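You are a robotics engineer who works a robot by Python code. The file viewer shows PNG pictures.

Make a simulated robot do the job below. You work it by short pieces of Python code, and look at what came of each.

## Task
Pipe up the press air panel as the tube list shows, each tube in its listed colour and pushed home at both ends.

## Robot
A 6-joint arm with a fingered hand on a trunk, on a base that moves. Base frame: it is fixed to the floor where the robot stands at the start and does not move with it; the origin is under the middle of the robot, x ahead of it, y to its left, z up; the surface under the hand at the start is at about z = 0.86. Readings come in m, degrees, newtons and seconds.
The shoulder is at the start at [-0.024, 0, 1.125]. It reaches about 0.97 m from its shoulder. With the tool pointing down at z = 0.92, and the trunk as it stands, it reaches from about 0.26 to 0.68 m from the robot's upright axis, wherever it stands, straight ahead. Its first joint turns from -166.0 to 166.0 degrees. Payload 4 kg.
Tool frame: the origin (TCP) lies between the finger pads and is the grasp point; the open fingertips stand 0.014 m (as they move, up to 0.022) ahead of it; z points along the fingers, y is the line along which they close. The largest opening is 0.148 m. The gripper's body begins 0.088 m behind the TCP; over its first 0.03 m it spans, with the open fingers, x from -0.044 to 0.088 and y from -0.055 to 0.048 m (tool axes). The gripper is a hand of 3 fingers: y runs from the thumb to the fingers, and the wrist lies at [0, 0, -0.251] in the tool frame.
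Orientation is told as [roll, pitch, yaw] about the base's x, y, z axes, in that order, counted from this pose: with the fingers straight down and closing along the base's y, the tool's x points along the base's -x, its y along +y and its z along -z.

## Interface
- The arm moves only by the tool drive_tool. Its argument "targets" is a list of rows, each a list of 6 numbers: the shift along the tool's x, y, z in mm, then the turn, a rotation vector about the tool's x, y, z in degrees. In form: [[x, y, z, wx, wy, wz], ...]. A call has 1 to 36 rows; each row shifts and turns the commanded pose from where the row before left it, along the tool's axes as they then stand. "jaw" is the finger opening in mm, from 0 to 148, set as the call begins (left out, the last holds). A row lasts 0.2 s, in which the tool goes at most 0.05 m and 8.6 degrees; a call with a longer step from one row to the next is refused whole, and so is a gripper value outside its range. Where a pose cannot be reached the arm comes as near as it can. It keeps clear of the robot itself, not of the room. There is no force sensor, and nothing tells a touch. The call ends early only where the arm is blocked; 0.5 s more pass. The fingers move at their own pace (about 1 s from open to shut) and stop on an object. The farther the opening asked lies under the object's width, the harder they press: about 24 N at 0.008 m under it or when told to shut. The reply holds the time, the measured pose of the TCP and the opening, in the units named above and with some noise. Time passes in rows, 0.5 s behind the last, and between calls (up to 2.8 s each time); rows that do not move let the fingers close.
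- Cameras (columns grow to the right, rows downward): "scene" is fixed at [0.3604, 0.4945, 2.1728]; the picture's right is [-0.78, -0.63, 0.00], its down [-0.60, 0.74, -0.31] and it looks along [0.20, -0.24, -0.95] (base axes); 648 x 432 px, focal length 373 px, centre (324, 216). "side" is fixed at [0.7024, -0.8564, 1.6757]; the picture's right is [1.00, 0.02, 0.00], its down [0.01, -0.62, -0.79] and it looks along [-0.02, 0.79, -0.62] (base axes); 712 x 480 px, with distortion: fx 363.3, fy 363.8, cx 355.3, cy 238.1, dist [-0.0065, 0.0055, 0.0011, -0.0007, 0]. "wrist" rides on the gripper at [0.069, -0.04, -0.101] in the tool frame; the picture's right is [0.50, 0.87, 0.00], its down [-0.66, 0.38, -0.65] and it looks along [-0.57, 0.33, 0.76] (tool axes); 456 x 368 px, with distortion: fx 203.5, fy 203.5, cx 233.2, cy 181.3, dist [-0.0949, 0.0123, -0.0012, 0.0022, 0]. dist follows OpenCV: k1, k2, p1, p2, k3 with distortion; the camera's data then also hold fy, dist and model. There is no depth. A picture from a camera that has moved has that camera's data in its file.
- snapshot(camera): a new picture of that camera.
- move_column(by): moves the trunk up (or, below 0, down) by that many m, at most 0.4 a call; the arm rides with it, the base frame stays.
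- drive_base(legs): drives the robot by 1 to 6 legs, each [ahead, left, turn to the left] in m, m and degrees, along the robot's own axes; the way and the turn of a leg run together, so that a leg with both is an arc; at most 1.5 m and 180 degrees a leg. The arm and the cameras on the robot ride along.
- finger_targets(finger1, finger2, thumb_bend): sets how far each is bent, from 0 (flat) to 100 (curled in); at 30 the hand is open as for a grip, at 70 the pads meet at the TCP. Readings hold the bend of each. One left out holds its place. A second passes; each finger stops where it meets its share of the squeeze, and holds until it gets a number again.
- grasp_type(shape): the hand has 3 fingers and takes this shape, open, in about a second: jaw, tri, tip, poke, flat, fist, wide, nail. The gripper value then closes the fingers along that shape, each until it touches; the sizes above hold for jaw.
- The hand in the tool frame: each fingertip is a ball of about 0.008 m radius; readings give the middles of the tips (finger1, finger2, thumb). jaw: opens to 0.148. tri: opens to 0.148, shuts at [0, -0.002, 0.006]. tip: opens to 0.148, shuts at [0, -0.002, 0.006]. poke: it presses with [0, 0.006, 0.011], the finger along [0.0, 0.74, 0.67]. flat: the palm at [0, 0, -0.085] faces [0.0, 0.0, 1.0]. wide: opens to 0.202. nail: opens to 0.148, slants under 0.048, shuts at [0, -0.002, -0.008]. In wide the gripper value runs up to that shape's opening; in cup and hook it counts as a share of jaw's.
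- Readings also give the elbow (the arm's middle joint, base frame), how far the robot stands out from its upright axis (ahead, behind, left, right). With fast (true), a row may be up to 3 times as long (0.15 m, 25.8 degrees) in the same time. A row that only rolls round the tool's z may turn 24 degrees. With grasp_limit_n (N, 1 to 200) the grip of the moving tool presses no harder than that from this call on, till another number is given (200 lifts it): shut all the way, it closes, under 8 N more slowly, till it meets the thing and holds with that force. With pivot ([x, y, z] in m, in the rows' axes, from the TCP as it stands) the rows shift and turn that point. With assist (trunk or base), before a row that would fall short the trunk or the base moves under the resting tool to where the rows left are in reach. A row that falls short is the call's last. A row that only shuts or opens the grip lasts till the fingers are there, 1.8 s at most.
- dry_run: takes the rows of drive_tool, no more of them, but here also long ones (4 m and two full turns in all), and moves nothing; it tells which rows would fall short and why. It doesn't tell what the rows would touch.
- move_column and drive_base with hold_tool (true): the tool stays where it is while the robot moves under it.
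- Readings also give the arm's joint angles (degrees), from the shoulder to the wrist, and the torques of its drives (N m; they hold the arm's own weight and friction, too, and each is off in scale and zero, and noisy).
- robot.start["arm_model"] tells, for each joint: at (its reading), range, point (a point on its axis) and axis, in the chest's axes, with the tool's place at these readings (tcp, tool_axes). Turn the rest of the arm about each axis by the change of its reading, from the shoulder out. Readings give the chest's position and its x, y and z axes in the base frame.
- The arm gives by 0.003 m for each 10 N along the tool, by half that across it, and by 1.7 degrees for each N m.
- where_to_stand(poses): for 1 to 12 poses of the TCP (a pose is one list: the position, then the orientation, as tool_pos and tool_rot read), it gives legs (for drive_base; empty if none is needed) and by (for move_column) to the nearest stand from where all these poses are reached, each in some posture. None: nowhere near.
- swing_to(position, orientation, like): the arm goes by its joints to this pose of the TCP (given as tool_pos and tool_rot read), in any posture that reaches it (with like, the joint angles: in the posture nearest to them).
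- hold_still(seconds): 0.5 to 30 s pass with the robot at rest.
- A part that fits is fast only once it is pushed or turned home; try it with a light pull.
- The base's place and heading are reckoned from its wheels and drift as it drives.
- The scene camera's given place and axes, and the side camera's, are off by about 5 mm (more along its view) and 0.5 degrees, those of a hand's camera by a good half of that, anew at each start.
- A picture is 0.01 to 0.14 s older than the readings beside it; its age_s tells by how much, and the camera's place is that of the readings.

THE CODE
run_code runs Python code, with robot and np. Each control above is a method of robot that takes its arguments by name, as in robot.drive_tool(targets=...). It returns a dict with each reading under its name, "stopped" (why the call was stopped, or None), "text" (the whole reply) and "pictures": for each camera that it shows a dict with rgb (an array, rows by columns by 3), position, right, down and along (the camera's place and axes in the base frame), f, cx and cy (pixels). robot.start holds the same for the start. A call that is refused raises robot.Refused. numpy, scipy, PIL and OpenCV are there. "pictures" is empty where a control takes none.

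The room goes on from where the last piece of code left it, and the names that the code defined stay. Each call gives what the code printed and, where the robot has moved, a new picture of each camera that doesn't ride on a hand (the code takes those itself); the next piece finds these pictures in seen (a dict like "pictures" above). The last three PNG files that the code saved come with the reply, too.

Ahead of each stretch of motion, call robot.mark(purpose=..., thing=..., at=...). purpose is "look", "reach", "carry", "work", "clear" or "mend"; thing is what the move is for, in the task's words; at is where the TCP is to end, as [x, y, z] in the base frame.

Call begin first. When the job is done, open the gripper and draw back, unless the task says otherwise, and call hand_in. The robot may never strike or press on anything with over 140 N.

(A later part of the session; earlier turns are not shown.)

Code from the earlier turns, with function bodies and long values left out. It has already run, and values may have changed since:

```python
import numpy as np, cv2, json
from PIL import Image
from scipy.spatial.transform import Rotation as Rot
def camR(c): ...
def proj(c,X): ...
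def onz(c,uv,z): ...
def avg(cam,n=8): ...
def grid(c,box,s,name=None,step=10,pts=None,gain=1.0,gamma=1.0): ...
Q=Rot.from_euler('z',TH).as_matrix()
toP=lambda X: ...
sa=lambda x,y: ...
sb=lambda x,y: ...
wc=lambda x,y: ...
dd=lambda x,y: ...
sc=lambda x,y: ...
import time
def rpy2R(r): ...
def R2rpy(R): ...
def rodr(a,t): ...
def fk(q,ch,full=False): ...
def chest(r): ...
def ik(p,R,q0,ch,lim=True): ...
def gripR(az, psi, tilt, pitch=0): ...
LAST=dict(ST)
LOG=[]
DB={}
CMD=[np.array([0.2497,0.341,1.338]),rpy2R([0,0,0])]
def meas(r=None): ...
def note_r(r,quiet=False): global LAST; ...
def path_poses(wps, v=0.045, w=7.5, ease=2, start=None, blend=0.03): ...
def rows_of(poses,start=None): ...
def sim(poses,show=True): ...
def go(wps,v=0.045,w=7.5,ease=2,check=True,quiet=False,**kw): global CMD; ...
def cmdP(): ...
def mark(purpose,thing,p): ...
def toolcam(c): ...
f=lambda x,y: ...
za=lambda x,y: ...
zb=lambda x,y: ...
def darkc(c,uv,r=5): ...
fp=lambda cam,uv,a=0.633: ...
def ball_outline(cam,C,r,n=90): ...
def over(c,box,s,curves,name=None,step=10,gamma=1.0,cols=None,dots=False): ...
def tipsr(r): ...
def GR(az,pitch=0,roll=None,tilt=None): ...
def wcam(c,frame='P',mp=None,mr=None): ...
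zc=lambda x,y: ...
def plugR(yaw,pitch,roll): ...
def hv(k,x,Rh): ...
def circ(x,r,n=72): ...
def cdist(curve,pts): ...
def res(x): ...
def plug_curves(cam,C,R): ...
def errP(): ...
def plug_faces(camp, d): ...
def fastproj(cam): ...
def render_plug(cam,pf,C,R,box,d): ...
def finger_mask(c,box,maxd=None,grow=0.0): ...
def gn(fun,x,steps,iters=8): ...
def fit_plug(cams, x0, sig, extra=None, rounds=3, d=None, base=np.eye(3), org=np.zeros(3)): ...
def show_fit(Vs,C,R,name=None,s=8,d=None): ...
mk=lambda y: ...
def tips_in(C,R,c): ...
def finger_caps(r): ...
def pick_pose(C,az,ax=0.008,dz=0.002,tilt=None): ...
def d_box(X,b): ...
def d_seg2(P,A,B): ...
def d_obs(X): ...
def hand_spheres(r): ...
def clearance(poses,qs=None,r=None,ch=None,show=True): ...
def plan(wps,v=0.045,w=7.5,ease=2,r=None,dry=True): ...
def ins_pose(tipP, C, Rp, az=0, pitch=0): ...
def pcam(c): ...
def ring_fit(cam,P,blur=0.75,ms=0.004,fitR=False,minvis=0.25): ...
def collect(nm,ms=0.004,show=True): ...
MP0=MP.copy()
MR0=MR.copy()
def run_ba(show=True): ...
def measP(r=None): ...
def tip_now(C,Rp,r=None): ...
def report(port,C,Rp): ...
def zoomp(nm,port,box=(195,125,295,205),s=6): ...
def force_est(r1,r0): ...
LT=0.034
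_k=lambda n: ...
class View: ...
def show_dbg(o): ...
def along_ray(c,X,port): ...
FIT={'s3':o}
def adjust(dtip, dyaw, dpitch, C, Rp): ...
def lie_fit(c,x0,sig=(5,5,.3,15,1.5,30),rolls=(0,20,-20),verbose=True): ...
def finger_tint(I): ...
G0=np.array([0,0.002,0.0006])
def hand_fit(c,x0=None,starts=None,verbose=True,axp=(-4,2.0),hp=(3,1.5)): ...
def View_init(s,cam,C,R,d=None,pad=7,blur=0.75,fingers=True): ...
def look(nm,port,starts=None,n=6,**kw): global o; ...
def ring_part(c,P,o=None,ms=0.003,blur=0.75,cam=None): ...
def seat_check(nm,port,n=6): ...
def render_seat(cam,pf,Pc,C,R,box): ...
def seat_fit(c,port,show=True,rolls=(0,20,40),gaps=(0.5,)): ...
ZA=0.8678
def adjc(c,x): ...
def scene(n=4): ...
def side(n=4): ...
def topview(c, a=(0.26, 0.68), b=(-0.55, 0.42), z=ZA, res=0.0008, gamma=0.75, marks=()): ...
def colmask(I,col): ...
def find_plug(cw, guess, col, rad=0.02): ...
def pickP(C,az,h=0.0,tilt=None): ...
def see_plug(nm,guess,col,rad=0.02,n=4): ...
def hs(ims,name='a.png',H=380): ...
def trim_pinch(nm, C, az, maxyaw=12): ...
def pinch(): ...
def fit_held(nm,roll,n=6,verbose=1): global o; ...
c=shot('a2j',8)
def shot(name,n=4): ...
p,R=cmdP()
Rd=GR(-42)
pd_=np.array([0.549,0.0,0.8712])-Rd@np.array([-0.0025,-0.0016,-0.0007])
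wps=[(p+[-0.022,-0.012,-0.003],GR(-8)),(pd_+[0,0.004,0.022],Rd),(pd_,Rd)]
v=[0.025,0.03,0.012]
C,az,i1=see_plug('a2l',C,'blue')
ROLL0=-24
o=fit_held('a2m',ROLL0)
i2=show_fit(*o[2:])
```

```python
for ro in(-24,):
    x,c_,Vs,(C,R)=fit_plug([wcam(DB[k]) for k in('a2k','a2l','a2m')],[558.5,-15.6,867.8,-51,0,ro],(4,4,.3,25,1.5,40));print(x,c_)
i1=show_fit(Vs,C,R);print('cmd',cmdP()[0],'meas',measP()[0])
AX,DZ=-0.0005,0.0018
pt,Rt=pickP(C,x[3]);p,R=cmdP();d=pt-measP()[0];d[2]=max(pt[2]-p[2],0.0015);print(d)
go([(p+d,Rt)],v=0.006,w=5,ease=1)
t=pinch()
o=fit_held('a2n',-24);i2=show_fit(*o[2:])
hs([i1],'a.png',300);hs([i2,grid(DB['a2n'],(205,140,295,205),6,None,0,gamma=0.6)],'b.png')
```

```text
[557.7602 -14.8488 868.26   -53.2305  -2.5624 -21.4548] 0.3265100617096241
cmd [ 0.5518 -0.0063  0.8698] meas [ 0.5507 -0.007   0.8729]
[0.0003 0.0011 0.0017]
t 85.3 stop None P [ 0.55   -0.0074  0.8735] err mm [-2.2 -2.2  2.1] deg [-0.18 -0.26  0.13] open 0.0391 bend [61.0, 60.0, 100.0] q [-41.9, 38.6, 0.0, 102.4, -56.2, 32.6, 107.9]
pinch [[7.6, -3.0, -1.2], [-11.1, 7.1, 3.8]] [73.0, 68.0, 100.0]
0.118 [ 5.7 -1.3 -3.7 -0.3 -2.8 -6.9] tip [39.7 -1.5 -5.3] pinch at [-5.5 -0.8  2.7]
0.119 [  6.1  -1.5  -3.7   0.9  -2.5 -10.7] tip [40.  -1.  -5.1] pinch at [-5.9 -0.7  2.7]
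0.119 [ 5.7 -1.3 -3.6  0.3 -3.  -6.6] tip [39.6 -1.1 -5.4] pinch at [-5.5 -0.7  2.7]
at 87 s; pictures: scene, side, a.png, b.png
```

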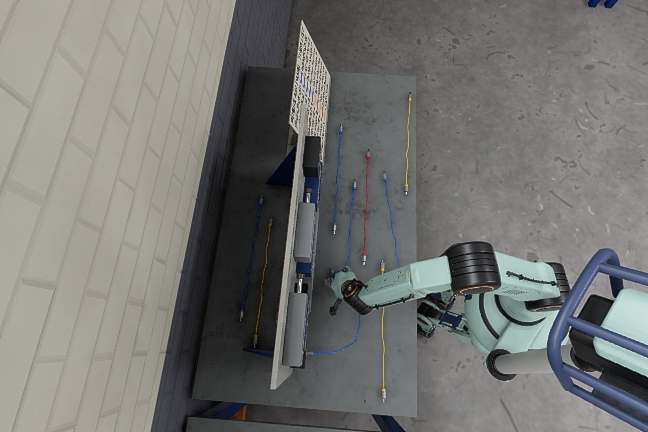

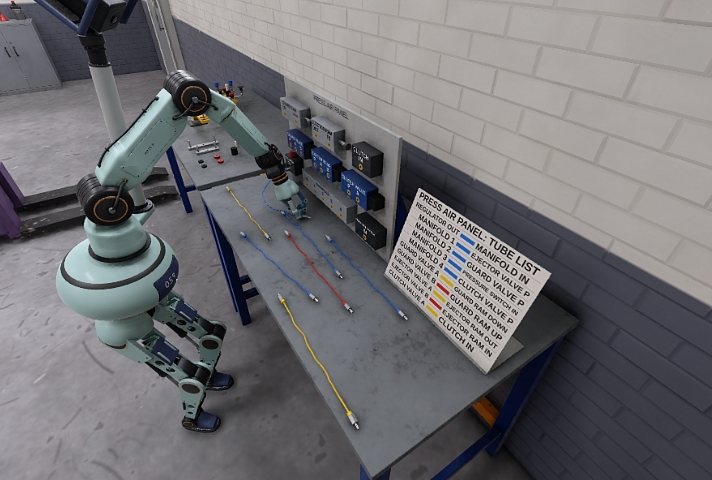

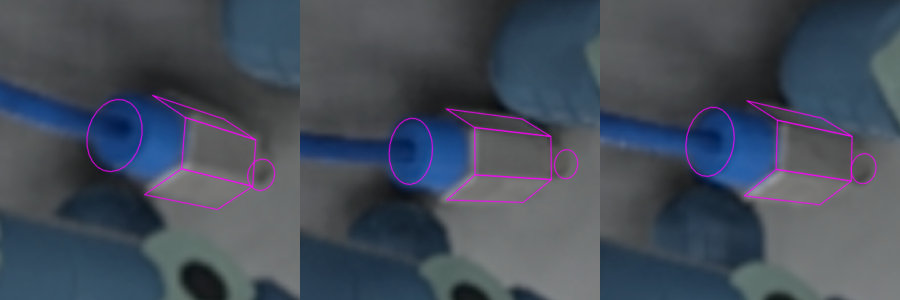

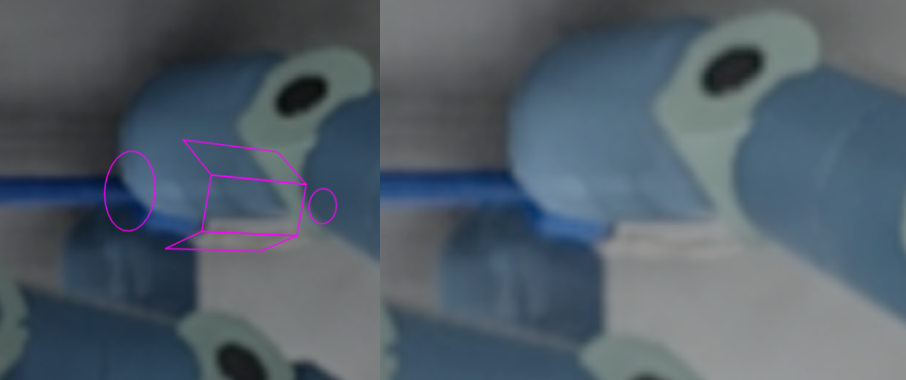

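```python
note_r(robot.finger_targets(finger1=61,finger2=61))
C,az,i1=see_plug('a2o',[0.556,-0.015],'blue')
AX,DZ=-0.0008,0.0026
def trim_pinch(nm,C,az,force=False):
    pm,Rm=measP();pt,Rt=pickP(C,az);p,R=cmdP();d=pt-pm;d[2]=pt[2]-p[2]
    ang=np.degrees(Rot.from_matrix(Rt@R.T).magnitude());print('trim mm',np.round(d*1e3,1),'deg %.1f'%ang)
    if np.linalg.norm(d)>0.0016 or abs(d[2])>0.0004 or ang>3 or force: go([(p+d,Rt)],v=0.006,w=5,ease=1,quiet=True);return True
trim_pinch('',C,az)
C,az,i2=see_plug('a2q',C,'blue');print('cmd',cmdP()[0],'meas',measP()[0])
hs([i1,i2])
```

```text
t 88.4 stop None P [ 0.552  -0.0067  0.8717] err mm [-0.1 -1.5  0.3] deg [-0.1  -0.2   0.13] open 0.0371 bend [61.0, 61.0, 100.0] q [-41.8, 38.8, 0.0, 102.2, -56.1, 32.5, 107.8]
a2o lie [560.1 -19.6 867.8 -43.6  -3.2  38.6] cost 0.23 coarse [561.4 -18.6] -18 tips [[2.3, 23.2, 3.4], [-4.9, -19.8, 4.3]]
trim mm [-0.2 -5.   0.8] deg 9.7
a2q lie [560.  -19.9 867.8 -42.4  -0.7  35.6] cost 0.26 coarse [560.7 -18.8] -26 tips [[0.7, 22.3, 5.5], [-0.4, -21.3, 6.4]]
cmd [ 0.5519 -0.0102  0.8722] meas [ 0.5505 -0.0102  0.8738]
at 89 s; pictures: scene, side, a.png
```

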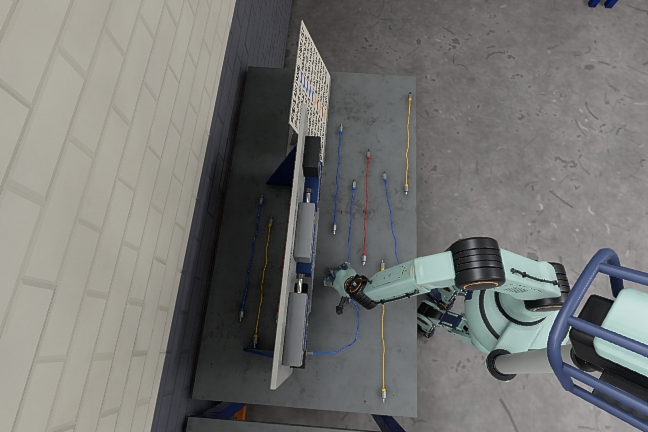

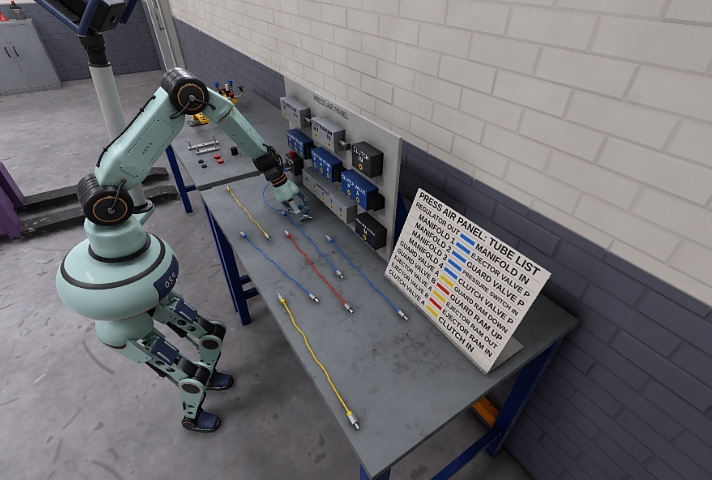

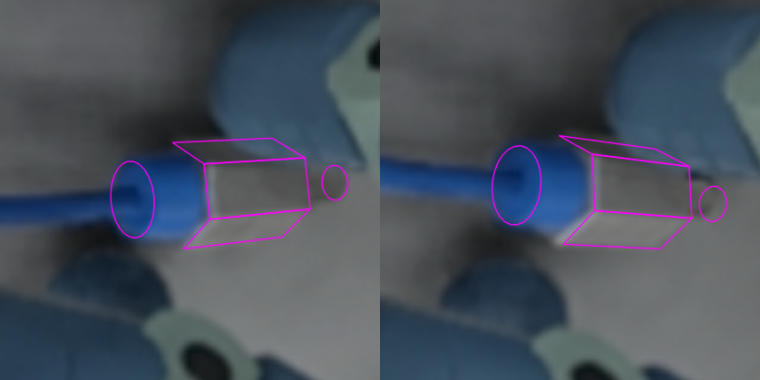

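```python
def pinch(b=82):
    r=note_r(robot.finger_targets(finger1=b,finger2=b),True);t=np.array(r['fingertips'][:2])*1e3;print('pinch',np.round(t,1).tolist(),r['bend'],'dz',round(errP()[2]*1e3,1));return t
t=pinch();o=fit_held('a2r',36);i2=show_fit(*o[2:])
hs([i2,grid(DB['a2r'],(205,140,295,205),6,None,0,gamma=0.6),show_dbg(o)])
```

```text
pinch [[12.9, 2.9, 1.1], [-13.0, 3.2, 2.1]] [70.0, 69.0, 100.0] dz 1.7
0.312 [ 0.4  1.3 -2.6  4.7 -2.7 47.2] tip [34.3  4.1 -4.2] pinch at [0.7 0.6 2.5]
0.314 [ 0.7  1.2 -2.8  5.4 -2.  46.5] tip [34.5  4.4 -3.9] pinch at [0.5 0.8 2.5]
0.314 [ 0.6  1.3 -2.7  5.5 -1.8 46.4] tip [34.5  4.5 -3.7] pinch at [0.5 0.7 2.5]
at 91 s; pictures: scene, side, a.png
```

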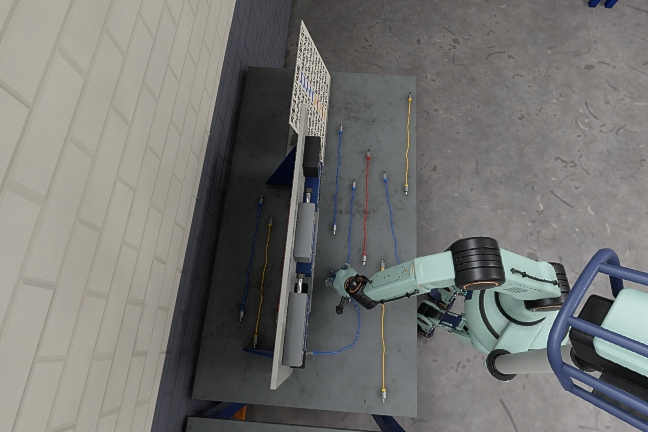

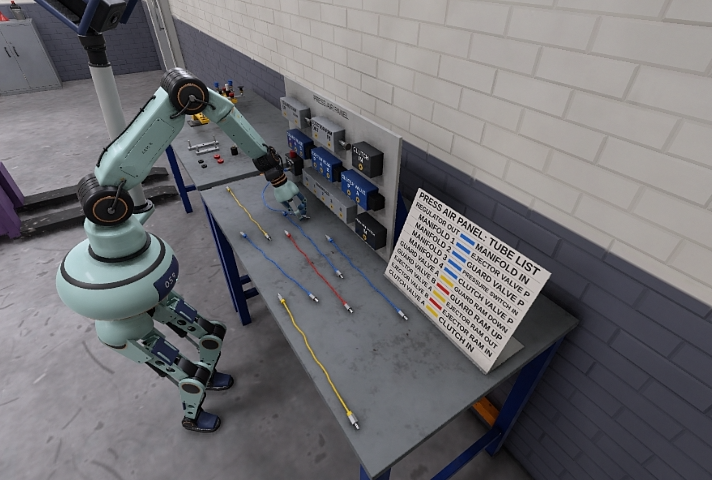

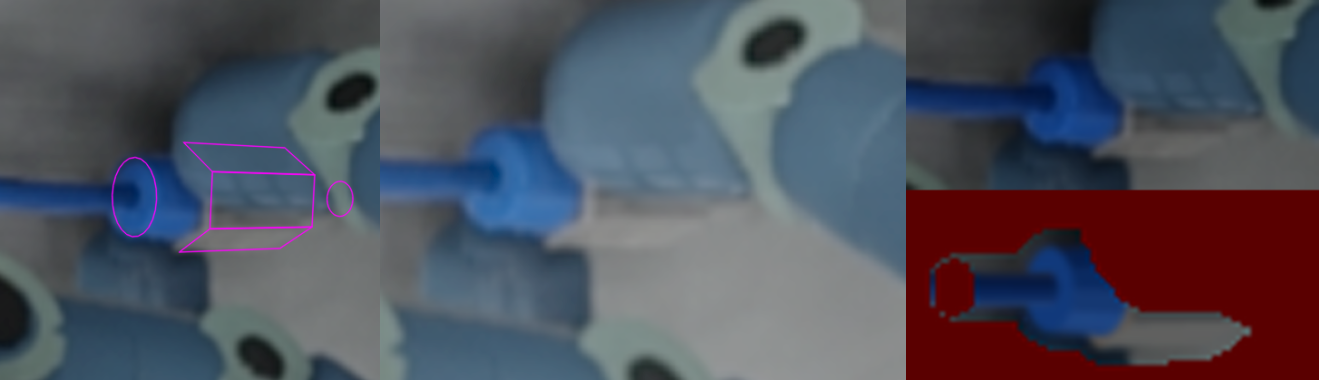

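```python
rows=[];seen_=set()
for nm,c in DB.items():
    r=c['r'];key=tuple(np.round(r['tool_pos'],3))
    pm,Rm=measP(r);pf_,Rf=fk(r['joint angles'],chest(r));pf_=toP(pf_);Rf=Q.T@Rf
    Rc=Q.T@camR(c).T@MR0;pc=toP(c['position'])-Rc@MP0
    rv=lambda A:np.degrees(Rot.from_matrix(A@Rm.T).as_rotvec())
    rows.append(np.r_[(pf_-pm)*1e3,(pc-pm)*1e3,rv(Rf),rv(Rc)])
    if nm in('h1','k1','n1','u1','v1','v8','a2h','a2d','a2k','a2l','a2o','a2q','a2r','s1','s2','s3','s4'):print(nm,np.round(rows[-1][:6],1),np.round(rows[-1][6:],2))
rows=np.array(rows);print('mean',np.round(rows.mean(0),2));print('sd fk-m',rows[:,:3].std(0),'cam-m',rows[:,3:6].std(0),'cam-fk',(rows[:,3:6]-rows[:,:3]).std(0))
print('rot sd',rows[:,6:9].std(0),rows[:,9:].std(0),(rows[:,9:]-rows[:,6:9]).std(0))
print([ (r['chest position'],r['robot x, y, heading']) for r in LOG[::15]])
```

```text
h1 [ 0.2 -0.4  1.3 -1.7  0.9  0.9] [-0.01 -0.11  0.08  0.06 -0.01  0.02]
k1 [-0.2  0.1  0.9 -0.8 -0.  -0.9] [-0.04 -0.08  0.1  -0.19 -0.11  0.12]
n1 [ 2.3 -1.   1.5  1.4 -1.3  0.5] [ 0.06 -0.11 -0.1  -0.01  0.09 -0.02]
s1 [ 1.7 -1.8 -0.   1.8 -3.4 -0.4] [ 0.04 -0.    0.07  0.12 -0.02  0.17]
s2 [ 1.4 -0.7 -0.4  0.4 -0.8 -1. ] [ 0.02 -0.06 -0.07  0.01  0.09  0.01]
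s3 [ 0.1  0.3  1.8  1.3 -1.5  1.7] [-0.01  0.18  0.11 -0.03  0.16  0.21]
s4 [-0.9 -0.6  0.4 -1.  -1.1  0.3] [-0.02 -0.06  0.09 -0.03 -0.06  0.18]
u1 [ 0.3 -0.6 -0.2  0.8 -1.9  0.6] [-0.08  0.11 -0.01 -0.15  0.13  0.  ]
v1 [ 0.1  0.3  0.9 -0.4 -0.9  1.6] [ 0.14  0.01 -0.17  0.11  0.13 -0.02]
v8 [-0.1 -1.  -1.   1.3 -2.3 -0.6] [ 0.01 -0.02  0.04  0.    0.03  0.01]
a2h [ 0.2 -0.2 -0.3 -0.8 -1.9 -1.1] [ 0.   -0.08 -0.01  0.01 -0.02  0.13]
a2d [ 0.1 -0.2 -0.2 -1.  -1.7  0.5] [-0.08 -0.1   0.02 -0.   -0.08  0.14]
a2k [-1.6 -1.6 -0.  -1.6 -2.   0.4] [-0.1   0.1  -0.08 -0.07  0.02 -0.08]
a2l [-0.2 -0.9 -0.2 -0.7 -1.5 -1.1] [-0.06 -0.08  0.08  0.02 -0.14  0.18]
a2o [-1.6  0.2 -0.3 -2.  -1.2 -1. ] [ 0.05  0.03 -0.1   0.03  0.05  0.05]
a2q [-0.8 -1.2 -0.7 -1.5 -1.6 -0.3] [-0.04  0.04  0.03 -0.02  0.1   0.19]
a2r [-0.8 -1.  -0.8 -1.4 -1.6 -0.2] [0.1  0.04 0.03 0.11 0.09 0.12]
mean [ 0.19 -0.42  0.28 -0.14 -0.92  0.31  0.   -0.01 -0.03 -0.01  0.02  0.03]
sd fk-m [1.0307 0.7276 0.7393] cam-m [1.0893 0.9282 0.7835] cam-fk [0.7669 0.8276 0.7638]
rot sd [0.0686 0.0709 0.085 ] [0.0782 0.0711 0.0851] [0.0633 0.0681 0.0608]
[([-0.0538, 0.0, 1.1304], [0.0001, 0.0021, -0.2]), ([-0.0534, -0.0002, 1.1297], [0.0001, 0.0021, -0.2]), ([-0.0548, -0.0002, 1.1299], [0.0001, 0.0021, -0.2]), ([-0.054, -0.0005, 1.1294], [0.0001, 0.0021, -0.2]), ([-0.0548, -0.0001, 1.1296], [0.0001, 0.0021, -0.2])]
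at 91 s; pictures: none, as the robot has not moved
```

```python
# nominal mount as the robot reports it, averaged over all pictures
A_=[];B_=[]
for nm,c in DB.items():
    r=c['r'];pm,Rm=meas(r);pf_,Rf=fk(r['joint angles'],chest(r));Rm=Rot.from_matrix([Rm,Rf]).mean().as_matrix()
    A_.append(Rm.T@(c['position']-(pm+pf_)/2));B_.append(camR(c)@Rm)
MPN=np.mean(A_,0);MRN=Rot.from_matrix(np.array(B_)).mean().as_matrix();print(MPN,np.std(A_,0))
def fuse(c):
    r=c['r'];pm,Rm=meas(r);pf_,Rf=fk(r['joint angles'],chest(r));Rc=camR(c).T@MRN
    R=Rot.from_matrix([Rm,Rf,Rc]).mean().as_matrix();pc=c['position']-R@MPN
    r2=dict(r);r2['tool_pos']=list(0.28*pm+0.34*pf_+0.38*pc);r2['tool_rot']=list(R2rpy(R));r2['raw']=r.get('raw',(r['tool_pos'],r['tool_rot']));return r2
for nm,c in DB.items():c['r']=fuse(c)
def note_r(r,quiet=False):
    global LAST
    LAST={k:v for k,v in r.items() if k!='pictures'};LAST['cmd']=[CMD[0].copy(),CMD[1].copy()];LOG.append(LAST)
    p,R=meas()
    if not quiet:print('t',r['time'],'stop',r['stopped'],'P',toP(p),'err',np.round(toP(p-CMD[0])*1e3,1),'q',r['joint angles'])
    return r
def shot(name,n=4):
    global LAST
    prev=robot.snapshot(camera='wrist')['pictures']['wrist']['rgb'].astype(np.float32)
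    for i in range(12):
        cur=robot.snapshot(camera='wrist')['pictures']['wrist']['rgb'].astype(np.float32)
        d=np.abs(cv2.GaussianBlur(cur-prev,(0,0),1.0))[120:215,190:310].max();prev=cur
        if d<6:break
    c=avg('wrist',n);r=dict(LAST)
    if 'raw' in r:r['tool_pos'],r['tool_rot']=r['raw']
    c['r']=r;c['r']=LAST=fuse(c);DB[name]=c;return c
FB=65.5;FP=np.array([0,0.0082,0.006]);FH=0.0028
def forkP(C,az,ax,h=0.0):
    R=GR(az);return np.array([C[0],C[1],ZA+FH+h])+Rot.from_euler('z',az,degrees=True).apply([ax,0,0])-R@FP,R
note_r(robot.finger_targets(finger1=62,finger2=62),True)
C,az,i1=see_plug('a2s',[0.556,-0.015],'blue')
e=errP()*[1,1,0];print('err',errP())
p1,R1=forkP(C,az,-0.0105);go([(p1-e,R1)],v=0.006,w=5,ease=1,quiet=True)
r=note_r(robot.finger_targets(finger1=FB,finger2=FB),True);print(r['fingertips'])
p2,R2=forkP(C,az,-0.003);go([(p2-e,R2)],v=0.004,ease=1)
C,az,i2=see_plug('a2t',C,'blue');print('err',errP())
t=pinch();o=fit_held('a2u',36);i3=show_fit(*o[2:])
hs([i2,i3,grid(DB['a2u'],(205,140,295,205),6,None,0,gamma=0.6)])
```

```text
[ 0.0686 -0.0399 -0.1012] [0.0009 0.0007 0.0007]
a2s lie [553.8 -17.6 867.7 -36.7  -1.3  41.4] cost 0.26 coarse [554.4 -16.5] -20 tips [[7.1, 21.1, 6.0], [3.0, -18.8, 6.2]]
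err [-0.0022 -0.0008  0.0012]
[[0.0145, 0.0088, 0.006], [-0.0158, 0.0081, 0.0055], [0.0002, 0.0277, -0.038]]
t 94.8 stop None P [ 0.5428 -0.0109  0.8724] err [-2.8 -2.  -0.2] q [-39.3, 35.6, 0.0, 108.9, -66.3, 22.9, 101.4]
a2t lie [554.2 -21.4 867.8 -46.6  -1.5 -21.5] cost 0.22 coarse [555.1 -18.8] -9 tips [[-7.4, 15.5, 2.8], [-3.2, -14.5, 2.9]]
err [-0.0023 -0.0018 -0.0003]
pinch [[9.8, 4.7, 3.8], [-8.6, 3.2, 5.0]] [69.0, 70.0, 100.0] dz 0.1
0.164 [ 9.2 -0.4 -3.3 -0.2 -1.9 -6.5] tip [43.2 -0.5 -4.5] pinch at [-5.9  0.9  0.6]
0.175 [ 8.4  0.2 -2.7 -0.2 -3.  56.4] tip [42.3  0.1 -4.5] pinch at [-5.   0.1 -0.4]
0.179 [ 8.4  0.1 -2.8 -0.3 -3.6 57.3] tip [42.3 -0.1 -5. ] pinch at [-5.   0.1 -0.4]
at 101 s; pictures: scene, side, a.png
```

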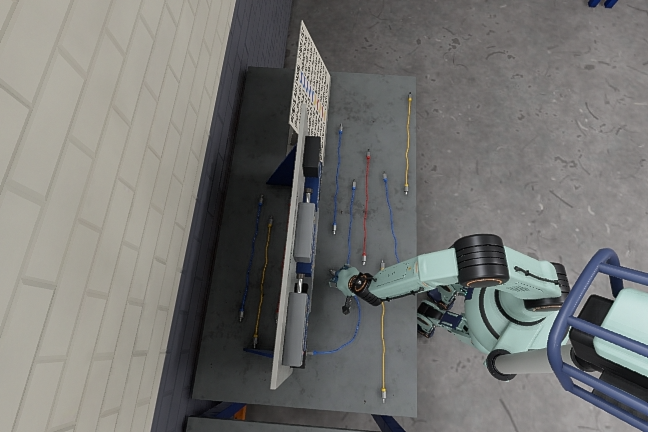

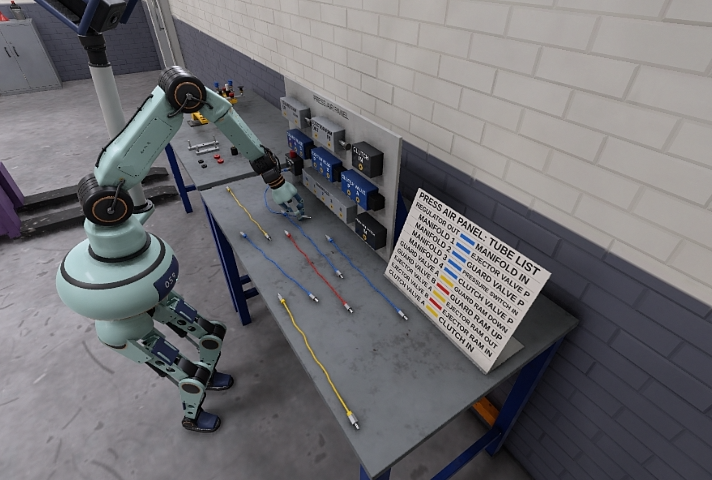

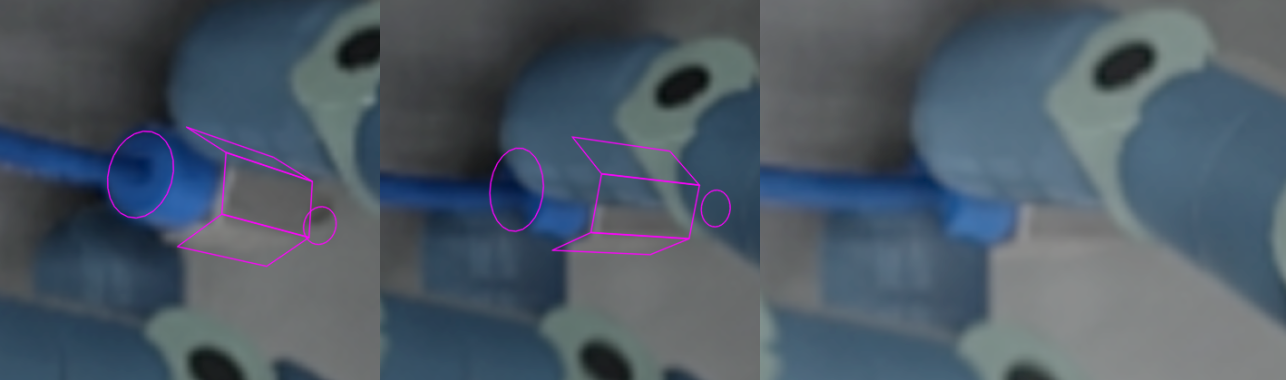

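```python
r=note_r(robot.hold_still(seconds=0.5));print(r['fingertips'],r['bend'])
c=shot('a2v',10)
hs([grid(DB[k],(210,150,280,195),9,None,5,gamma=0.6) for k in('u2','a2v')],H=400)
hs([grid(DB[k],(210,145,280,195),9,None,5,gamma=0.6) for k in('a2s','a2t')],'b.png',H=400)
```

```text
t 104.7 stop None P [ 0.5429 -0.0107  0.8726] err [-2.7 -1.8  0. ] q [-39.3, 35.6, 0.0, 108.9, -66.4, 22.9, 101.5]
[[0.0092, 0.0018, 0.0041], [-0.0092, 0.0051, 0.0041], [0.0001, 0.0269, -0.0415]] [70.0, 70.0, 100.0]
at 111 s; pictures: scene, side, a.png, b.png
```

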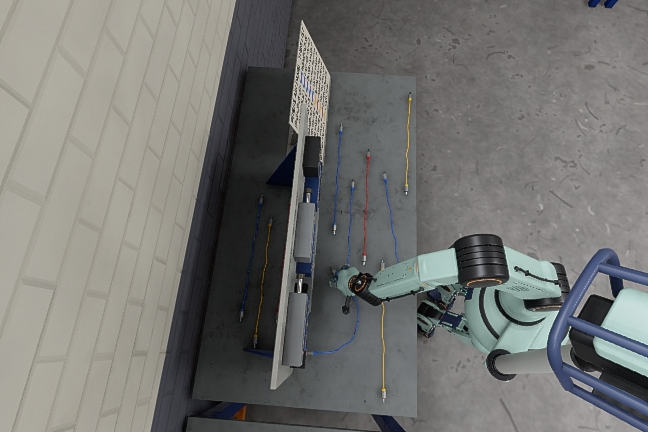

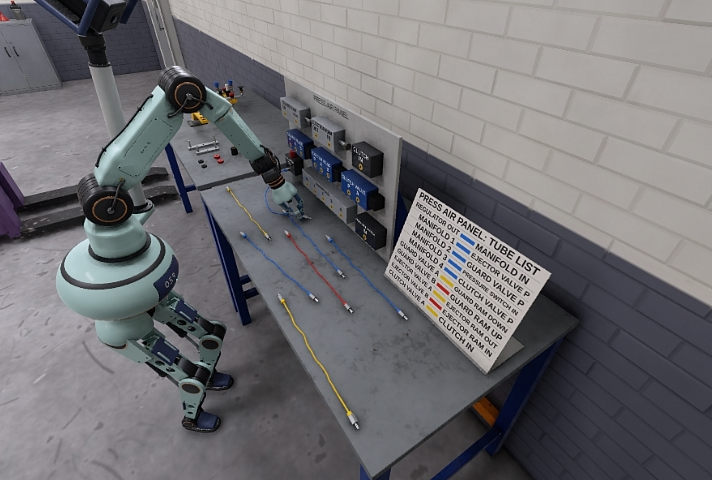

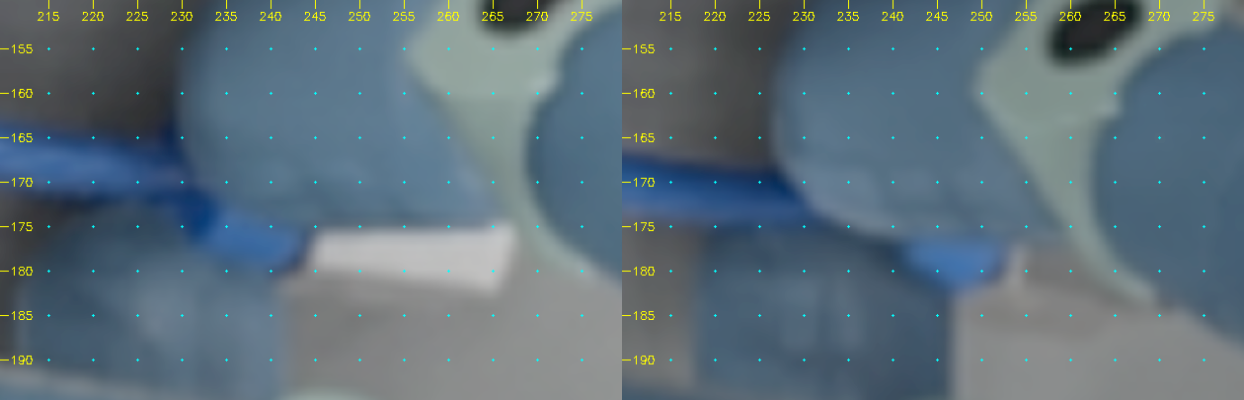

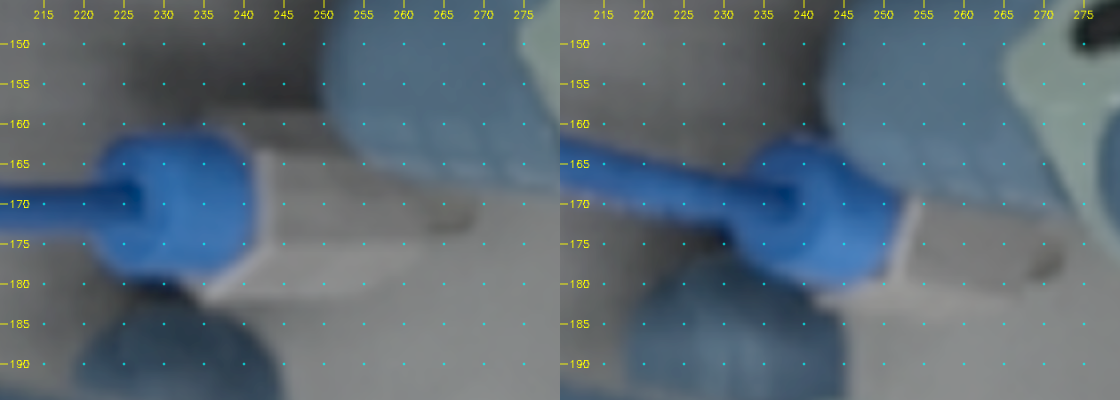

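```python
note_r(robot.finger_targets(finger1=61,finger2=61),True)
HPS=1.6
def View_res(s,C,R,d,ret=False):
    A=render_plug(s.cam,s.pf,C,R,s.box,d);A=cv2.GaussianBlur(A,(0,0),s.blur)
    act=np.nonzero(A.sum((0,1))[1:]>0.02)[0]+1;u=s.use.astype(np.float32)[...,None]
    Z=np.concatenate([s.img-A[...,:1]*s.bg,A[...,act]],2)
    if not hasattr(s,'nw'):s.nw=np.maximum(cv2.GaussianBlur(u[...,0],(0,0),HPS),1e-3)[...,None]
    Z=(Z-0.88*cv2.GaussianBlur(Z*u,(0,0),HPS)/s.nw)[s.use];Y=Z[:,:3];M=Z[:,3:]
    col=np.linalg.solve(M.T@M+2e-3*np.eye(M.shape[1]),M.T@Y+2e-3*90)
    if ret: return A[...,:1]*s.bg+A[...,act]@col,col
    r=(Y-M@col)/2.5;return (r/np.sqrt(np.sqrt(1+(r*r).sum(1,keepdims=True)/3))).ravel()*0.7
View.res=View_res
def lie(c,guess,col,rad=0.02):
    cw=wcam(c);Cg,az=find_plug(cw,np.array(guess),col,rad)
    R_=[fit_plug([cw],np.r_[Cg[:2]*1e3,ZA*1e3,az+da,0,ro],(4,4,.3,30,1.0,60),rounds=2) for da in(-22,-12,-2,8) for ro in(0,20,40)]
    R_.sort(key=lambda t:t[1]);b=min((fit_plug([cw],q[0],(4,4,.3,30,1.0,60),rounds=2) for q in R_[:3]),key=lambda t:t[1]);return b,R_
ims=[]
for nm,g in[('a2k',(.558,-.015)),('a2l',(.558,-.015)),('a2m',(.558,-.015)),('a2o',(.56,-.02)),('a2q',(.56,-.02)),('a2s',(.555,-.018)),('g4',(.562,.333)),('k1',(.562,.333)),('t1',(.565,.29)),('u1',(.565,.29))]:
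    b,R_=lie(DB[nm],g,'blue');print(nm,np.round(b[0],1),round(b[1],3),[(round(q[0][3]),round(q[1],2)) for q in R_[:4]])
    if nm[:2]=='a2':ims.append(show_fit(b[2],*b[3])[90:330,60:400])
Image.fromarray(np.vstack([np.hstack(ims[:3]),np.hstack(ims[3:])])).save('a.png')
```

```text
a2k [557.6 -15.6 867.7 -53.3  -3.   40.6] 0.337 [(-53, np.float64(0.36)), (-52, np.float64(0.36)), (-53, np.float64(0.36)), (-54, np.float64(0.36))]
a2l [556.9 -15.1 867.4 -52.4  -2.4  41.3] 0.385 [(-51, np.float64(0.39)), (-48, np.float64(0.39)), (-48, np.float64(0.39)), (-48, np.float64(0.4))]
a2m [557.2 -17.1 867.4 -54.   -2.8  38.7] 0.449 [(-54, np.float64(0.46)), (-54, np.float64(0.47)), (-49, np.float64(0.49)), (-48, np.float64(0.49))]
a2o [558.9 -18.6 867.8 -43.3  -3.3  39. ] 0.35 [(-43, np.float64(0.37)), (-41, np.float64(0.37)), (-43, np.float64(0.37)), (-42, np.float64(0.38))]
a2q [558.7 -19.9 867.3 -43.9  -1.5  37.3] 0.407 [(-46, np.float64(0.41)), (-43, np.float64(0.41)), (-43, np.float64(0.42)), (-40, np.float64(0.42))]
a2s [553.3 -17.5 867.6 -39.2  -1.8  38. ] 0.387 [(-38, np.float64(0.4)), (-37, np.float64(0.4)), (-35, np.float64(0.4)), (-38, np.float64(0.4))]
g4 [561.9 334.5 867.7  89.    0.3   0.4] 0.339 [(89, np.float64(0.34)), (89, np.float64(0.35)), (89, np.float64(0.35)), (89, np.float64(0.35))]
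k1 [562.1 335.2 867.9  88.2   0.5  -3.2] 0.337 [(88, np.float64(0.34)), (88, np.float64(0.34)), (88, np.float64(0.34)), (89, np.float64(0.35))]
t1 [565.7 290.3 867.6  53.4   0.1  61.3] 0.331 [(53, np.float64(0.33)), (53, np.float64(0.33)), (53, np.float64(0.34)), (53, np.float64(0.34))]
u1 [565.5 289.2 867.5  53.5   0.5   1.9] 0.328 [(54, np.float64(0.33)), (54, np.float64(0.34)), (54, np.float64(0.34)), (54, np.float64(0.34))]
at 115 s; pictures: scene, side, a.png
```

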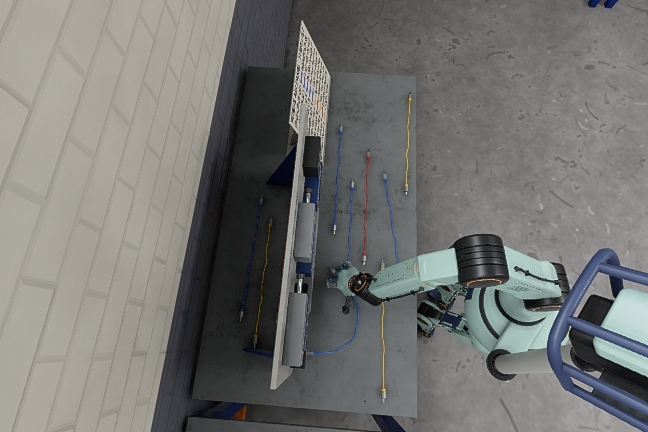

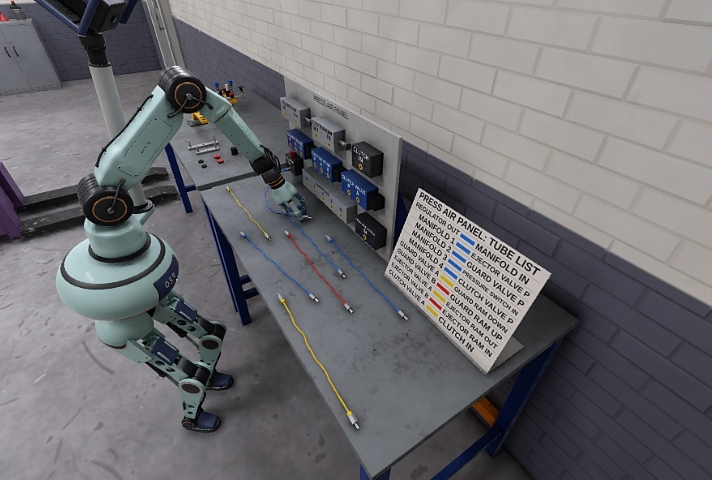

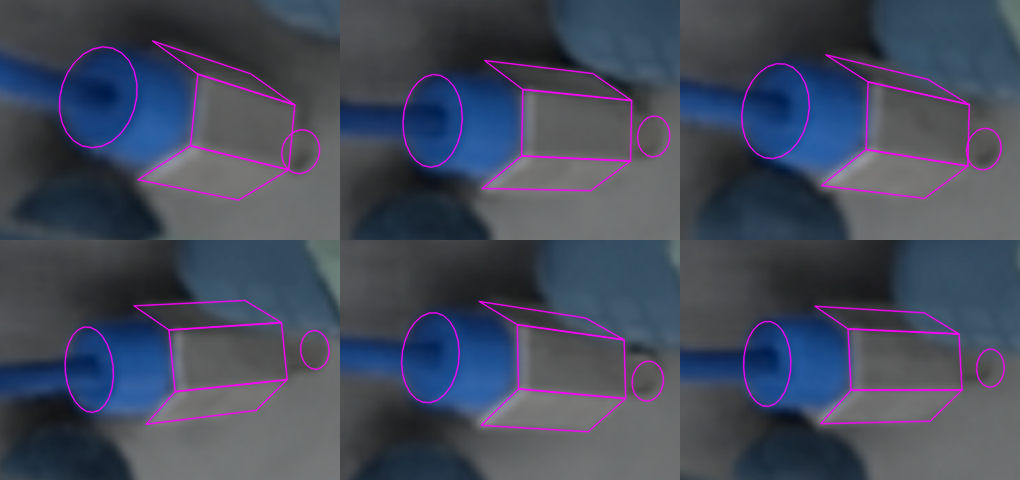

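```python
LAB=['bg']+['s%d'%i for i in range(5)]+['sr','sf']+['c%d'%i for i in range(6)]+['cr','cf']+['t%d'%i for i in range(4)]+['tr','tf']+['h%d'%i for i in range(6)]+['hr','hf']+['b%d'%i for i in range(6)]+['e%d'%i for i in range(6)]
LI={n:i for i,n in enumerate(LAB)}
def plug_faces(camp,d):
    parts=[]
    def ring(x,r,a): return np.c_[np.full(len(a),x),r*np.cos(a),r*np.sin(a)]
    a0=np.arctan2(camp[2],camp[1]);rho=np.hypot(camp[1],camp[2])
    def rev(name,x0,r0,x1,r1,ns,rear=True):
        sl=(r1-r0)/(x1-x0); cs=np.clip((r0+sl*(camp[0]-x0))/rho,-1,1); h=np.arccos(cs);F=[]
        e=np.linspace(a0-h,a0+h,ns+1)
        for i in range(ns):
            a=np.linspace(e[i],e[i+1],5);F.append((name+str(i),np.vstack([ring(x0,r0,a),ring(x1,r1,a[::-1])])))
        full=np.linspace(0,2*np.pi,24,endpoint=False)
        if camp[0]<x0 and rear:F.append((name+'r',ring(x0,r0,full)))
        if camp[0]>x1:F.append((name+'f',ring(x1,r1,full)))
        parts.append(((x0+x1)/2,F))
    rev('s',d['Lh'],d['Rs'],d['Lh']+d['Ls'],d['Rs'],5,False)
    rev('c',-d['Lc'],d['Rc'],0,d['Rc0'],6)
    rev('t',-d['Lc']-0.014,d['Rt'],-d['Lc'],d['Rt'],4)
    F=[];a=np.radians(90+60*np.arange(7));bv=max(d['bv'],1e-4);br=d['br']
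    RG=[ring(0,d['Rh']-br,a),ring(bv,d['Rh'],a),ring(d['Lh']-bv,d['Rh'],a),ring(d['Lh'],d['Rh']-br,a)]
    for nm,A,B in(('e',RG[2],RG[3]),('h',RG[1],RG[2]),('b',RG[0],RG[1])):
        n=np.cross(A[1:]-A[:-1],B[:-1]-A[:-1]);vis=((camp-A[:-1])*n).sum(1)>0
        for k in np.nonzero(vis)[0]:F.append((nm+'%d'%k,np.array([A[k],A[k+1],B[k+1],B[k]])))
    if camp[0]<0:F.append(('hr',RG[0][:6]))
    if camp[0]>d['Lh']:F.append(('hf',RG[3][:6]))
    parts.append((d['Lh']/2,F))
    parts.sort(key=lambda t:-abs(t[0]-camp[0]))
    return [f for x,F in parts for f in F]
DIM=dict(Rh=0.008,Lh=0.0205,Rc=0.0055,Rc0=0.0062,Lc=0.008,Ls=0.013,Rs=0.0029,Rt=0.0021,bv=0.0007,br=0.0007)
INIT={'a2k':[557.6,-15.6,867.7,-53.3,-1,40.6],'a2l':[556.9,-15.1,867.7,-52.4,-1,41.3],'a2o':[558.9,-18.6,867.8,-43.3,-1,39],'a2s':[553.3,-17.5,867.7,-39.2,-1,38],'g4':[561.9,334.5,867.7,89,0,0],'k1':[562.1,335.2,867.8,88.2,0,-3],'t1':[565.7,290.3,867.7,53.4,0,1],'u1':[565.5,289.2,867.7,53.5,0,2],'m1':[575.6,296.8,867.8,65,0,-3],'n1':[574.7,296.9,867.8,64,0,-3],'h1':[558.2,332.6,867.8,88,0,2],'a2d':[544.9,-84.2,867.7,-76.6,0,36]}
keys=list(DIM);t0=time.time()
for it in range(4):
    VV={}
    for nm in INIT:
        x,c_,Vs,_=fit_plug([wcam(DB[nm])],np.r_[INIT[nm][:2],867.8,INIT[nm][3],0,INIT[nm][5]],[4,4,.3,20,1,40],rounds=2);INIT[nm]=x;VV[nm]=Vs[0]
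    # one Gauss-Newton step on the sizes with the poses eliminated
    y=np.array([DIM[k]*1e3 for k in keys]);Hs=np.eye(len(y))*4;gs=np.zeros(len(y));tot=0
    for nm,V in VV.items():
        x=INIT[nm];f=lambda x,y:np.r_[V.res(x[:3]*1e-3,plugR(*x[3:6]),dict(zip(keys,y*1e-3))),10*(x[2]-867.8),3*x[4]]
        r=f(x,y);tot+=r@r;sx=np.array([.25,.25,.25,1,1,2.5])
        Jx=np.array([(f(x+sx*e,y)-f(x-sx*e,y))/2 for e in np.eye(6)]).T;Jy=np.array([(f(x,y+.2*e)-f(x,y-.2*e))/.4 for e in np.eye(len(y))]).T
        Jy=Jy-Jx@np.linalg.lstsq(Jx,Jy,rcond=None)[0];Hs+=Jy.T@Jy;gs+=Jy.T@r
    y=y-1.7*np.linalg.solve(Hs,gs);DIM=dict(zip(keys,y*1e-3));print(round(tot),dict(zip(keys,np.round(y,2).tolist())),round(time.time()-t0))
print({k:np.round(v,1).tolist() for k,v in INIT.items()})
hs([show_fit([VV[k]],INIT[k][:3]*1e-3,plugR(*INIT[k][3:]))[90:330,60:400] for k in('a2l','u1','m1')],H=260)
```

```text
18204 {'Rh': 7.98, 'Lh': 20.55, 'Rc': 5.48, 'Rc0': 6.21, 'Lc': 8.04, 'Ls': 12.78, 'Rs': 2.85, 'Rt': 2.05, 'bv': 0.48, 'br': 0.43} 10
17473 {'Rh': 7.94, 'Lh': 20.32, 'Rc': 5.47, 'Rc0': 6.2, 'Lc': 8.0, 'Ls': 12.69, 'Rs': 2.81, 'Rt': 1.98, 'bv': 0.3, 'br': 0.19} 19
17213 {'Rh': 7.93, 'Lh': 20.25, 'Rc': 5.44, 'Rc0': 6.21, 'Lc': 7.93, 'Ls': 12.52, 'Rs': 2.8, 'Rt': 1.95, 'bv': 0.25, 'br': 0.2} 26
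17177 {'Rh': 7.92, 'Lh': 20.44, 'Rc': 5.41, 'Rc0': 6.22, 'Lc': 7.88, 'Ls': 12.51, 'Rs': 2.8, 'Rt': 1.93, 'bv': 0.36, 'br': 0.22} 33
{'a2k': [557.9, -16.4, 867.7, -52.8, -1.6, 39.1], 'a2l': [557.1, -15.2, 867.8, -50.5, -1.6, 40.4], 'a2o': [558.9, -19.1, 867.9, -43.3, -2.6, 36.4], 'a2s': [553.2, -16.6, 868.2, -40.4, -2.4, 38.8], 'g4': [561.9, 334.1, 867.9, 89.0, 0.2, 0.1], 'k1': [562.3, 335.3, 867.7, 88.8, 0.7, -3.4], 't1': [565.6, 290.0, 867.7, 53.6, -0.1, 0.4], 'u1': [565.8, 289.1, 867.4, 54.2, 0.3, 1.6], 'm1': [576.4, 297.1, 868.1, 65.4, 1.7, -2.8], 'n1': [576.6, 296.6, 867.7, 63.9, 0.2, -3.0], 'h1': [558.5, 332.8, 867.9, 89.2, -0.1, 3.6], 'a2d': [544.7, -85.0, 867.8, -77.4, 0.4, 35.1]}
at 115 s; pictures: a.png
```

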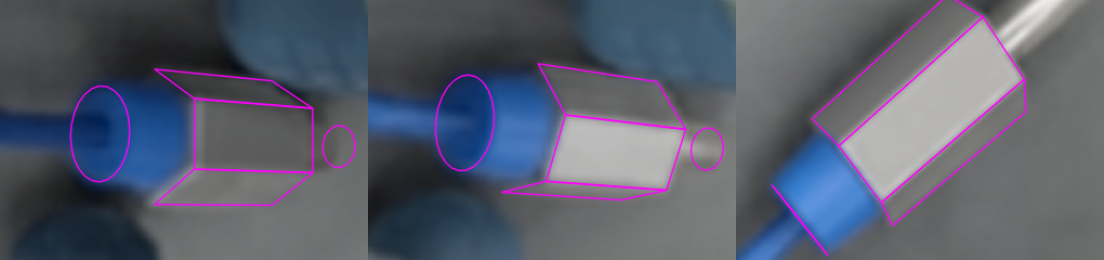

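```python
DIM=dict(Rh=.00793,Lh=.0202,Rc=.00545,Rc0=.0062,Lc=.00795,Ls=.0126,Rs=.0028,Rt=.00195,bv=.00025,br=.0002)
def see_plug(nm,guess,col,rad=0.02,n=4,prev=None):
    c=shot(nm,n);cw=wcam(c)
    if prev is None:b,_=lie(c,guess,col,rad)
    else:
        Cg,az=find_plug(cw,np.array(guess),col,rad)
        b=min((fit_plug([cw],np.r_[Cg[:2]*1e3,ZA*1e3,prev[3]+da,0,prev[5]],(4,4,.3,30,1.0,60),rounds=3) for da in(-5,0,5)),key=lambda t:t[1])
    global LIE
    x=LIE=b[0];C=onz(cw,proj(cw,b[3][0])[0],ZA)
    print(nm,'lie',np.round(x,1),'cost %.2f'%b[1],'tips',tips_in(C,plugR(x[3],0,0),c)[:2].tolist(),'err',np.round(errP()*1e3,1))
    return C,x[3],show_fit(b[2],*b[3])
def hand_fit(c,x0=None,starts=None,verbose=True,axp=(-2,6),hp=(3.2,1.8),yawp=(0,3.5)):
    t=wcam(c,'T');tips=np.array(c['r']['fingertips']);G=(tips[0]+tips[1])/2;B=GR(0).T;out=[]
    def extra(C,R):
        v=(G*[0.6,1,1]-C)@R*1e3
        return np.array([v[1]/0.5*3,(np.degrees(np.arcsin(R[0,0]))-yawp[0])/yawp[1]*3,(v[2]-hp[0])/hp[1]*3,(v[0]-axp[0])/axp[1]*3])
    for s_ in (starts or [x0]):
        x,c_,Vs,(C,R)=fit_plug([t],s_,[8,3,8,20,30,60],extra=extra,rounds=3,base=B,org=G0);out.append((c_,x,Vs,C,R))
    out.sort(key=lambda o:o[0])
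    for o in out[:verbose*3]:print(round(o[0],3),np.round(o[1],1),'tip',np.round((o[3]+o[4][:,0]*LT-G0)@B*1e3,1),'pinch at',np.round((G-o[3])@o[4]*1e3,1))
    return out[0]
def fit_held(nm,roll,n=6,verbose=1):
    global o
    c=shot(nm,n);g=(np.mean(LAST['fingertips'][:2],0)-G0)@GR(0).T*1e3
    o=hand_fit(c,starts=[[g[0]+ax,0,g[2]-3.2,0,0,roll+ro] for ax in(-4,-1.5,1,3.5,6) for ro in(-10,0,10)],verbose=verbose);FIT[nm]=o;return o
AX,DZ=-0.002,0.002
C,az,i1=see_plug('a2w',[0.557,-0.022],'blue')
if trim_pinch('',C,az):C,az,i1=see_plug('a2x',C,'blue',prev=LIE)
t=pinch(85);o=fit_held('a2y',LIE[5])
hs([i1,show_fit(*o[2:]),grid(DB['a2y'],(205,140,295,205),6,None,0,gamma=0.6)])
```

```text
a2w lie [555.7 -23.1 867.9 -36.9  -2.1  40.5] cost 0.29 tips [[-4.9, 24.5, 5.4], [-4.2, -19.1, 4.1]] err [-2.2 -1.7 -0.2]
trim mm [ 2.2 -5.1 -0.9] deg 0.2
a2x lie [556.8 -24.  867.7 -37.   -0.8  40. ] cost 0.28 tips [[0.0, 22.2, 4.6], [0.9, -21.4, 3.3]] err [-0.8 -2.1 -0.1]
pinch [[11.1, 2.3, 0.7], [-13.2, 2.6, 2.1]] [70.0, 69.0, 100.0] dz 0.3
0.319 [ 2.6  0.8 -2.4 -4.6 -2.5 46. ] tip [36.5 -1.9 -3.8] pinch at [-1.8 -0.1  2.7]
0.322 [ 2.6  0.8 -2.4 -3.6 -2.2 45.7] tip [36.5 -1.3 -3.7] pinch at [-1.8 -0.1  2.7]
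0.322 [ 2.2  1.1 -2.1 -4.3 -2.7 46.1] tip [36.1 -1.5 -3.7] pinch at [-1.4 -0.4  2.7]
at 117 s; pictures: scene, side, a.png
```

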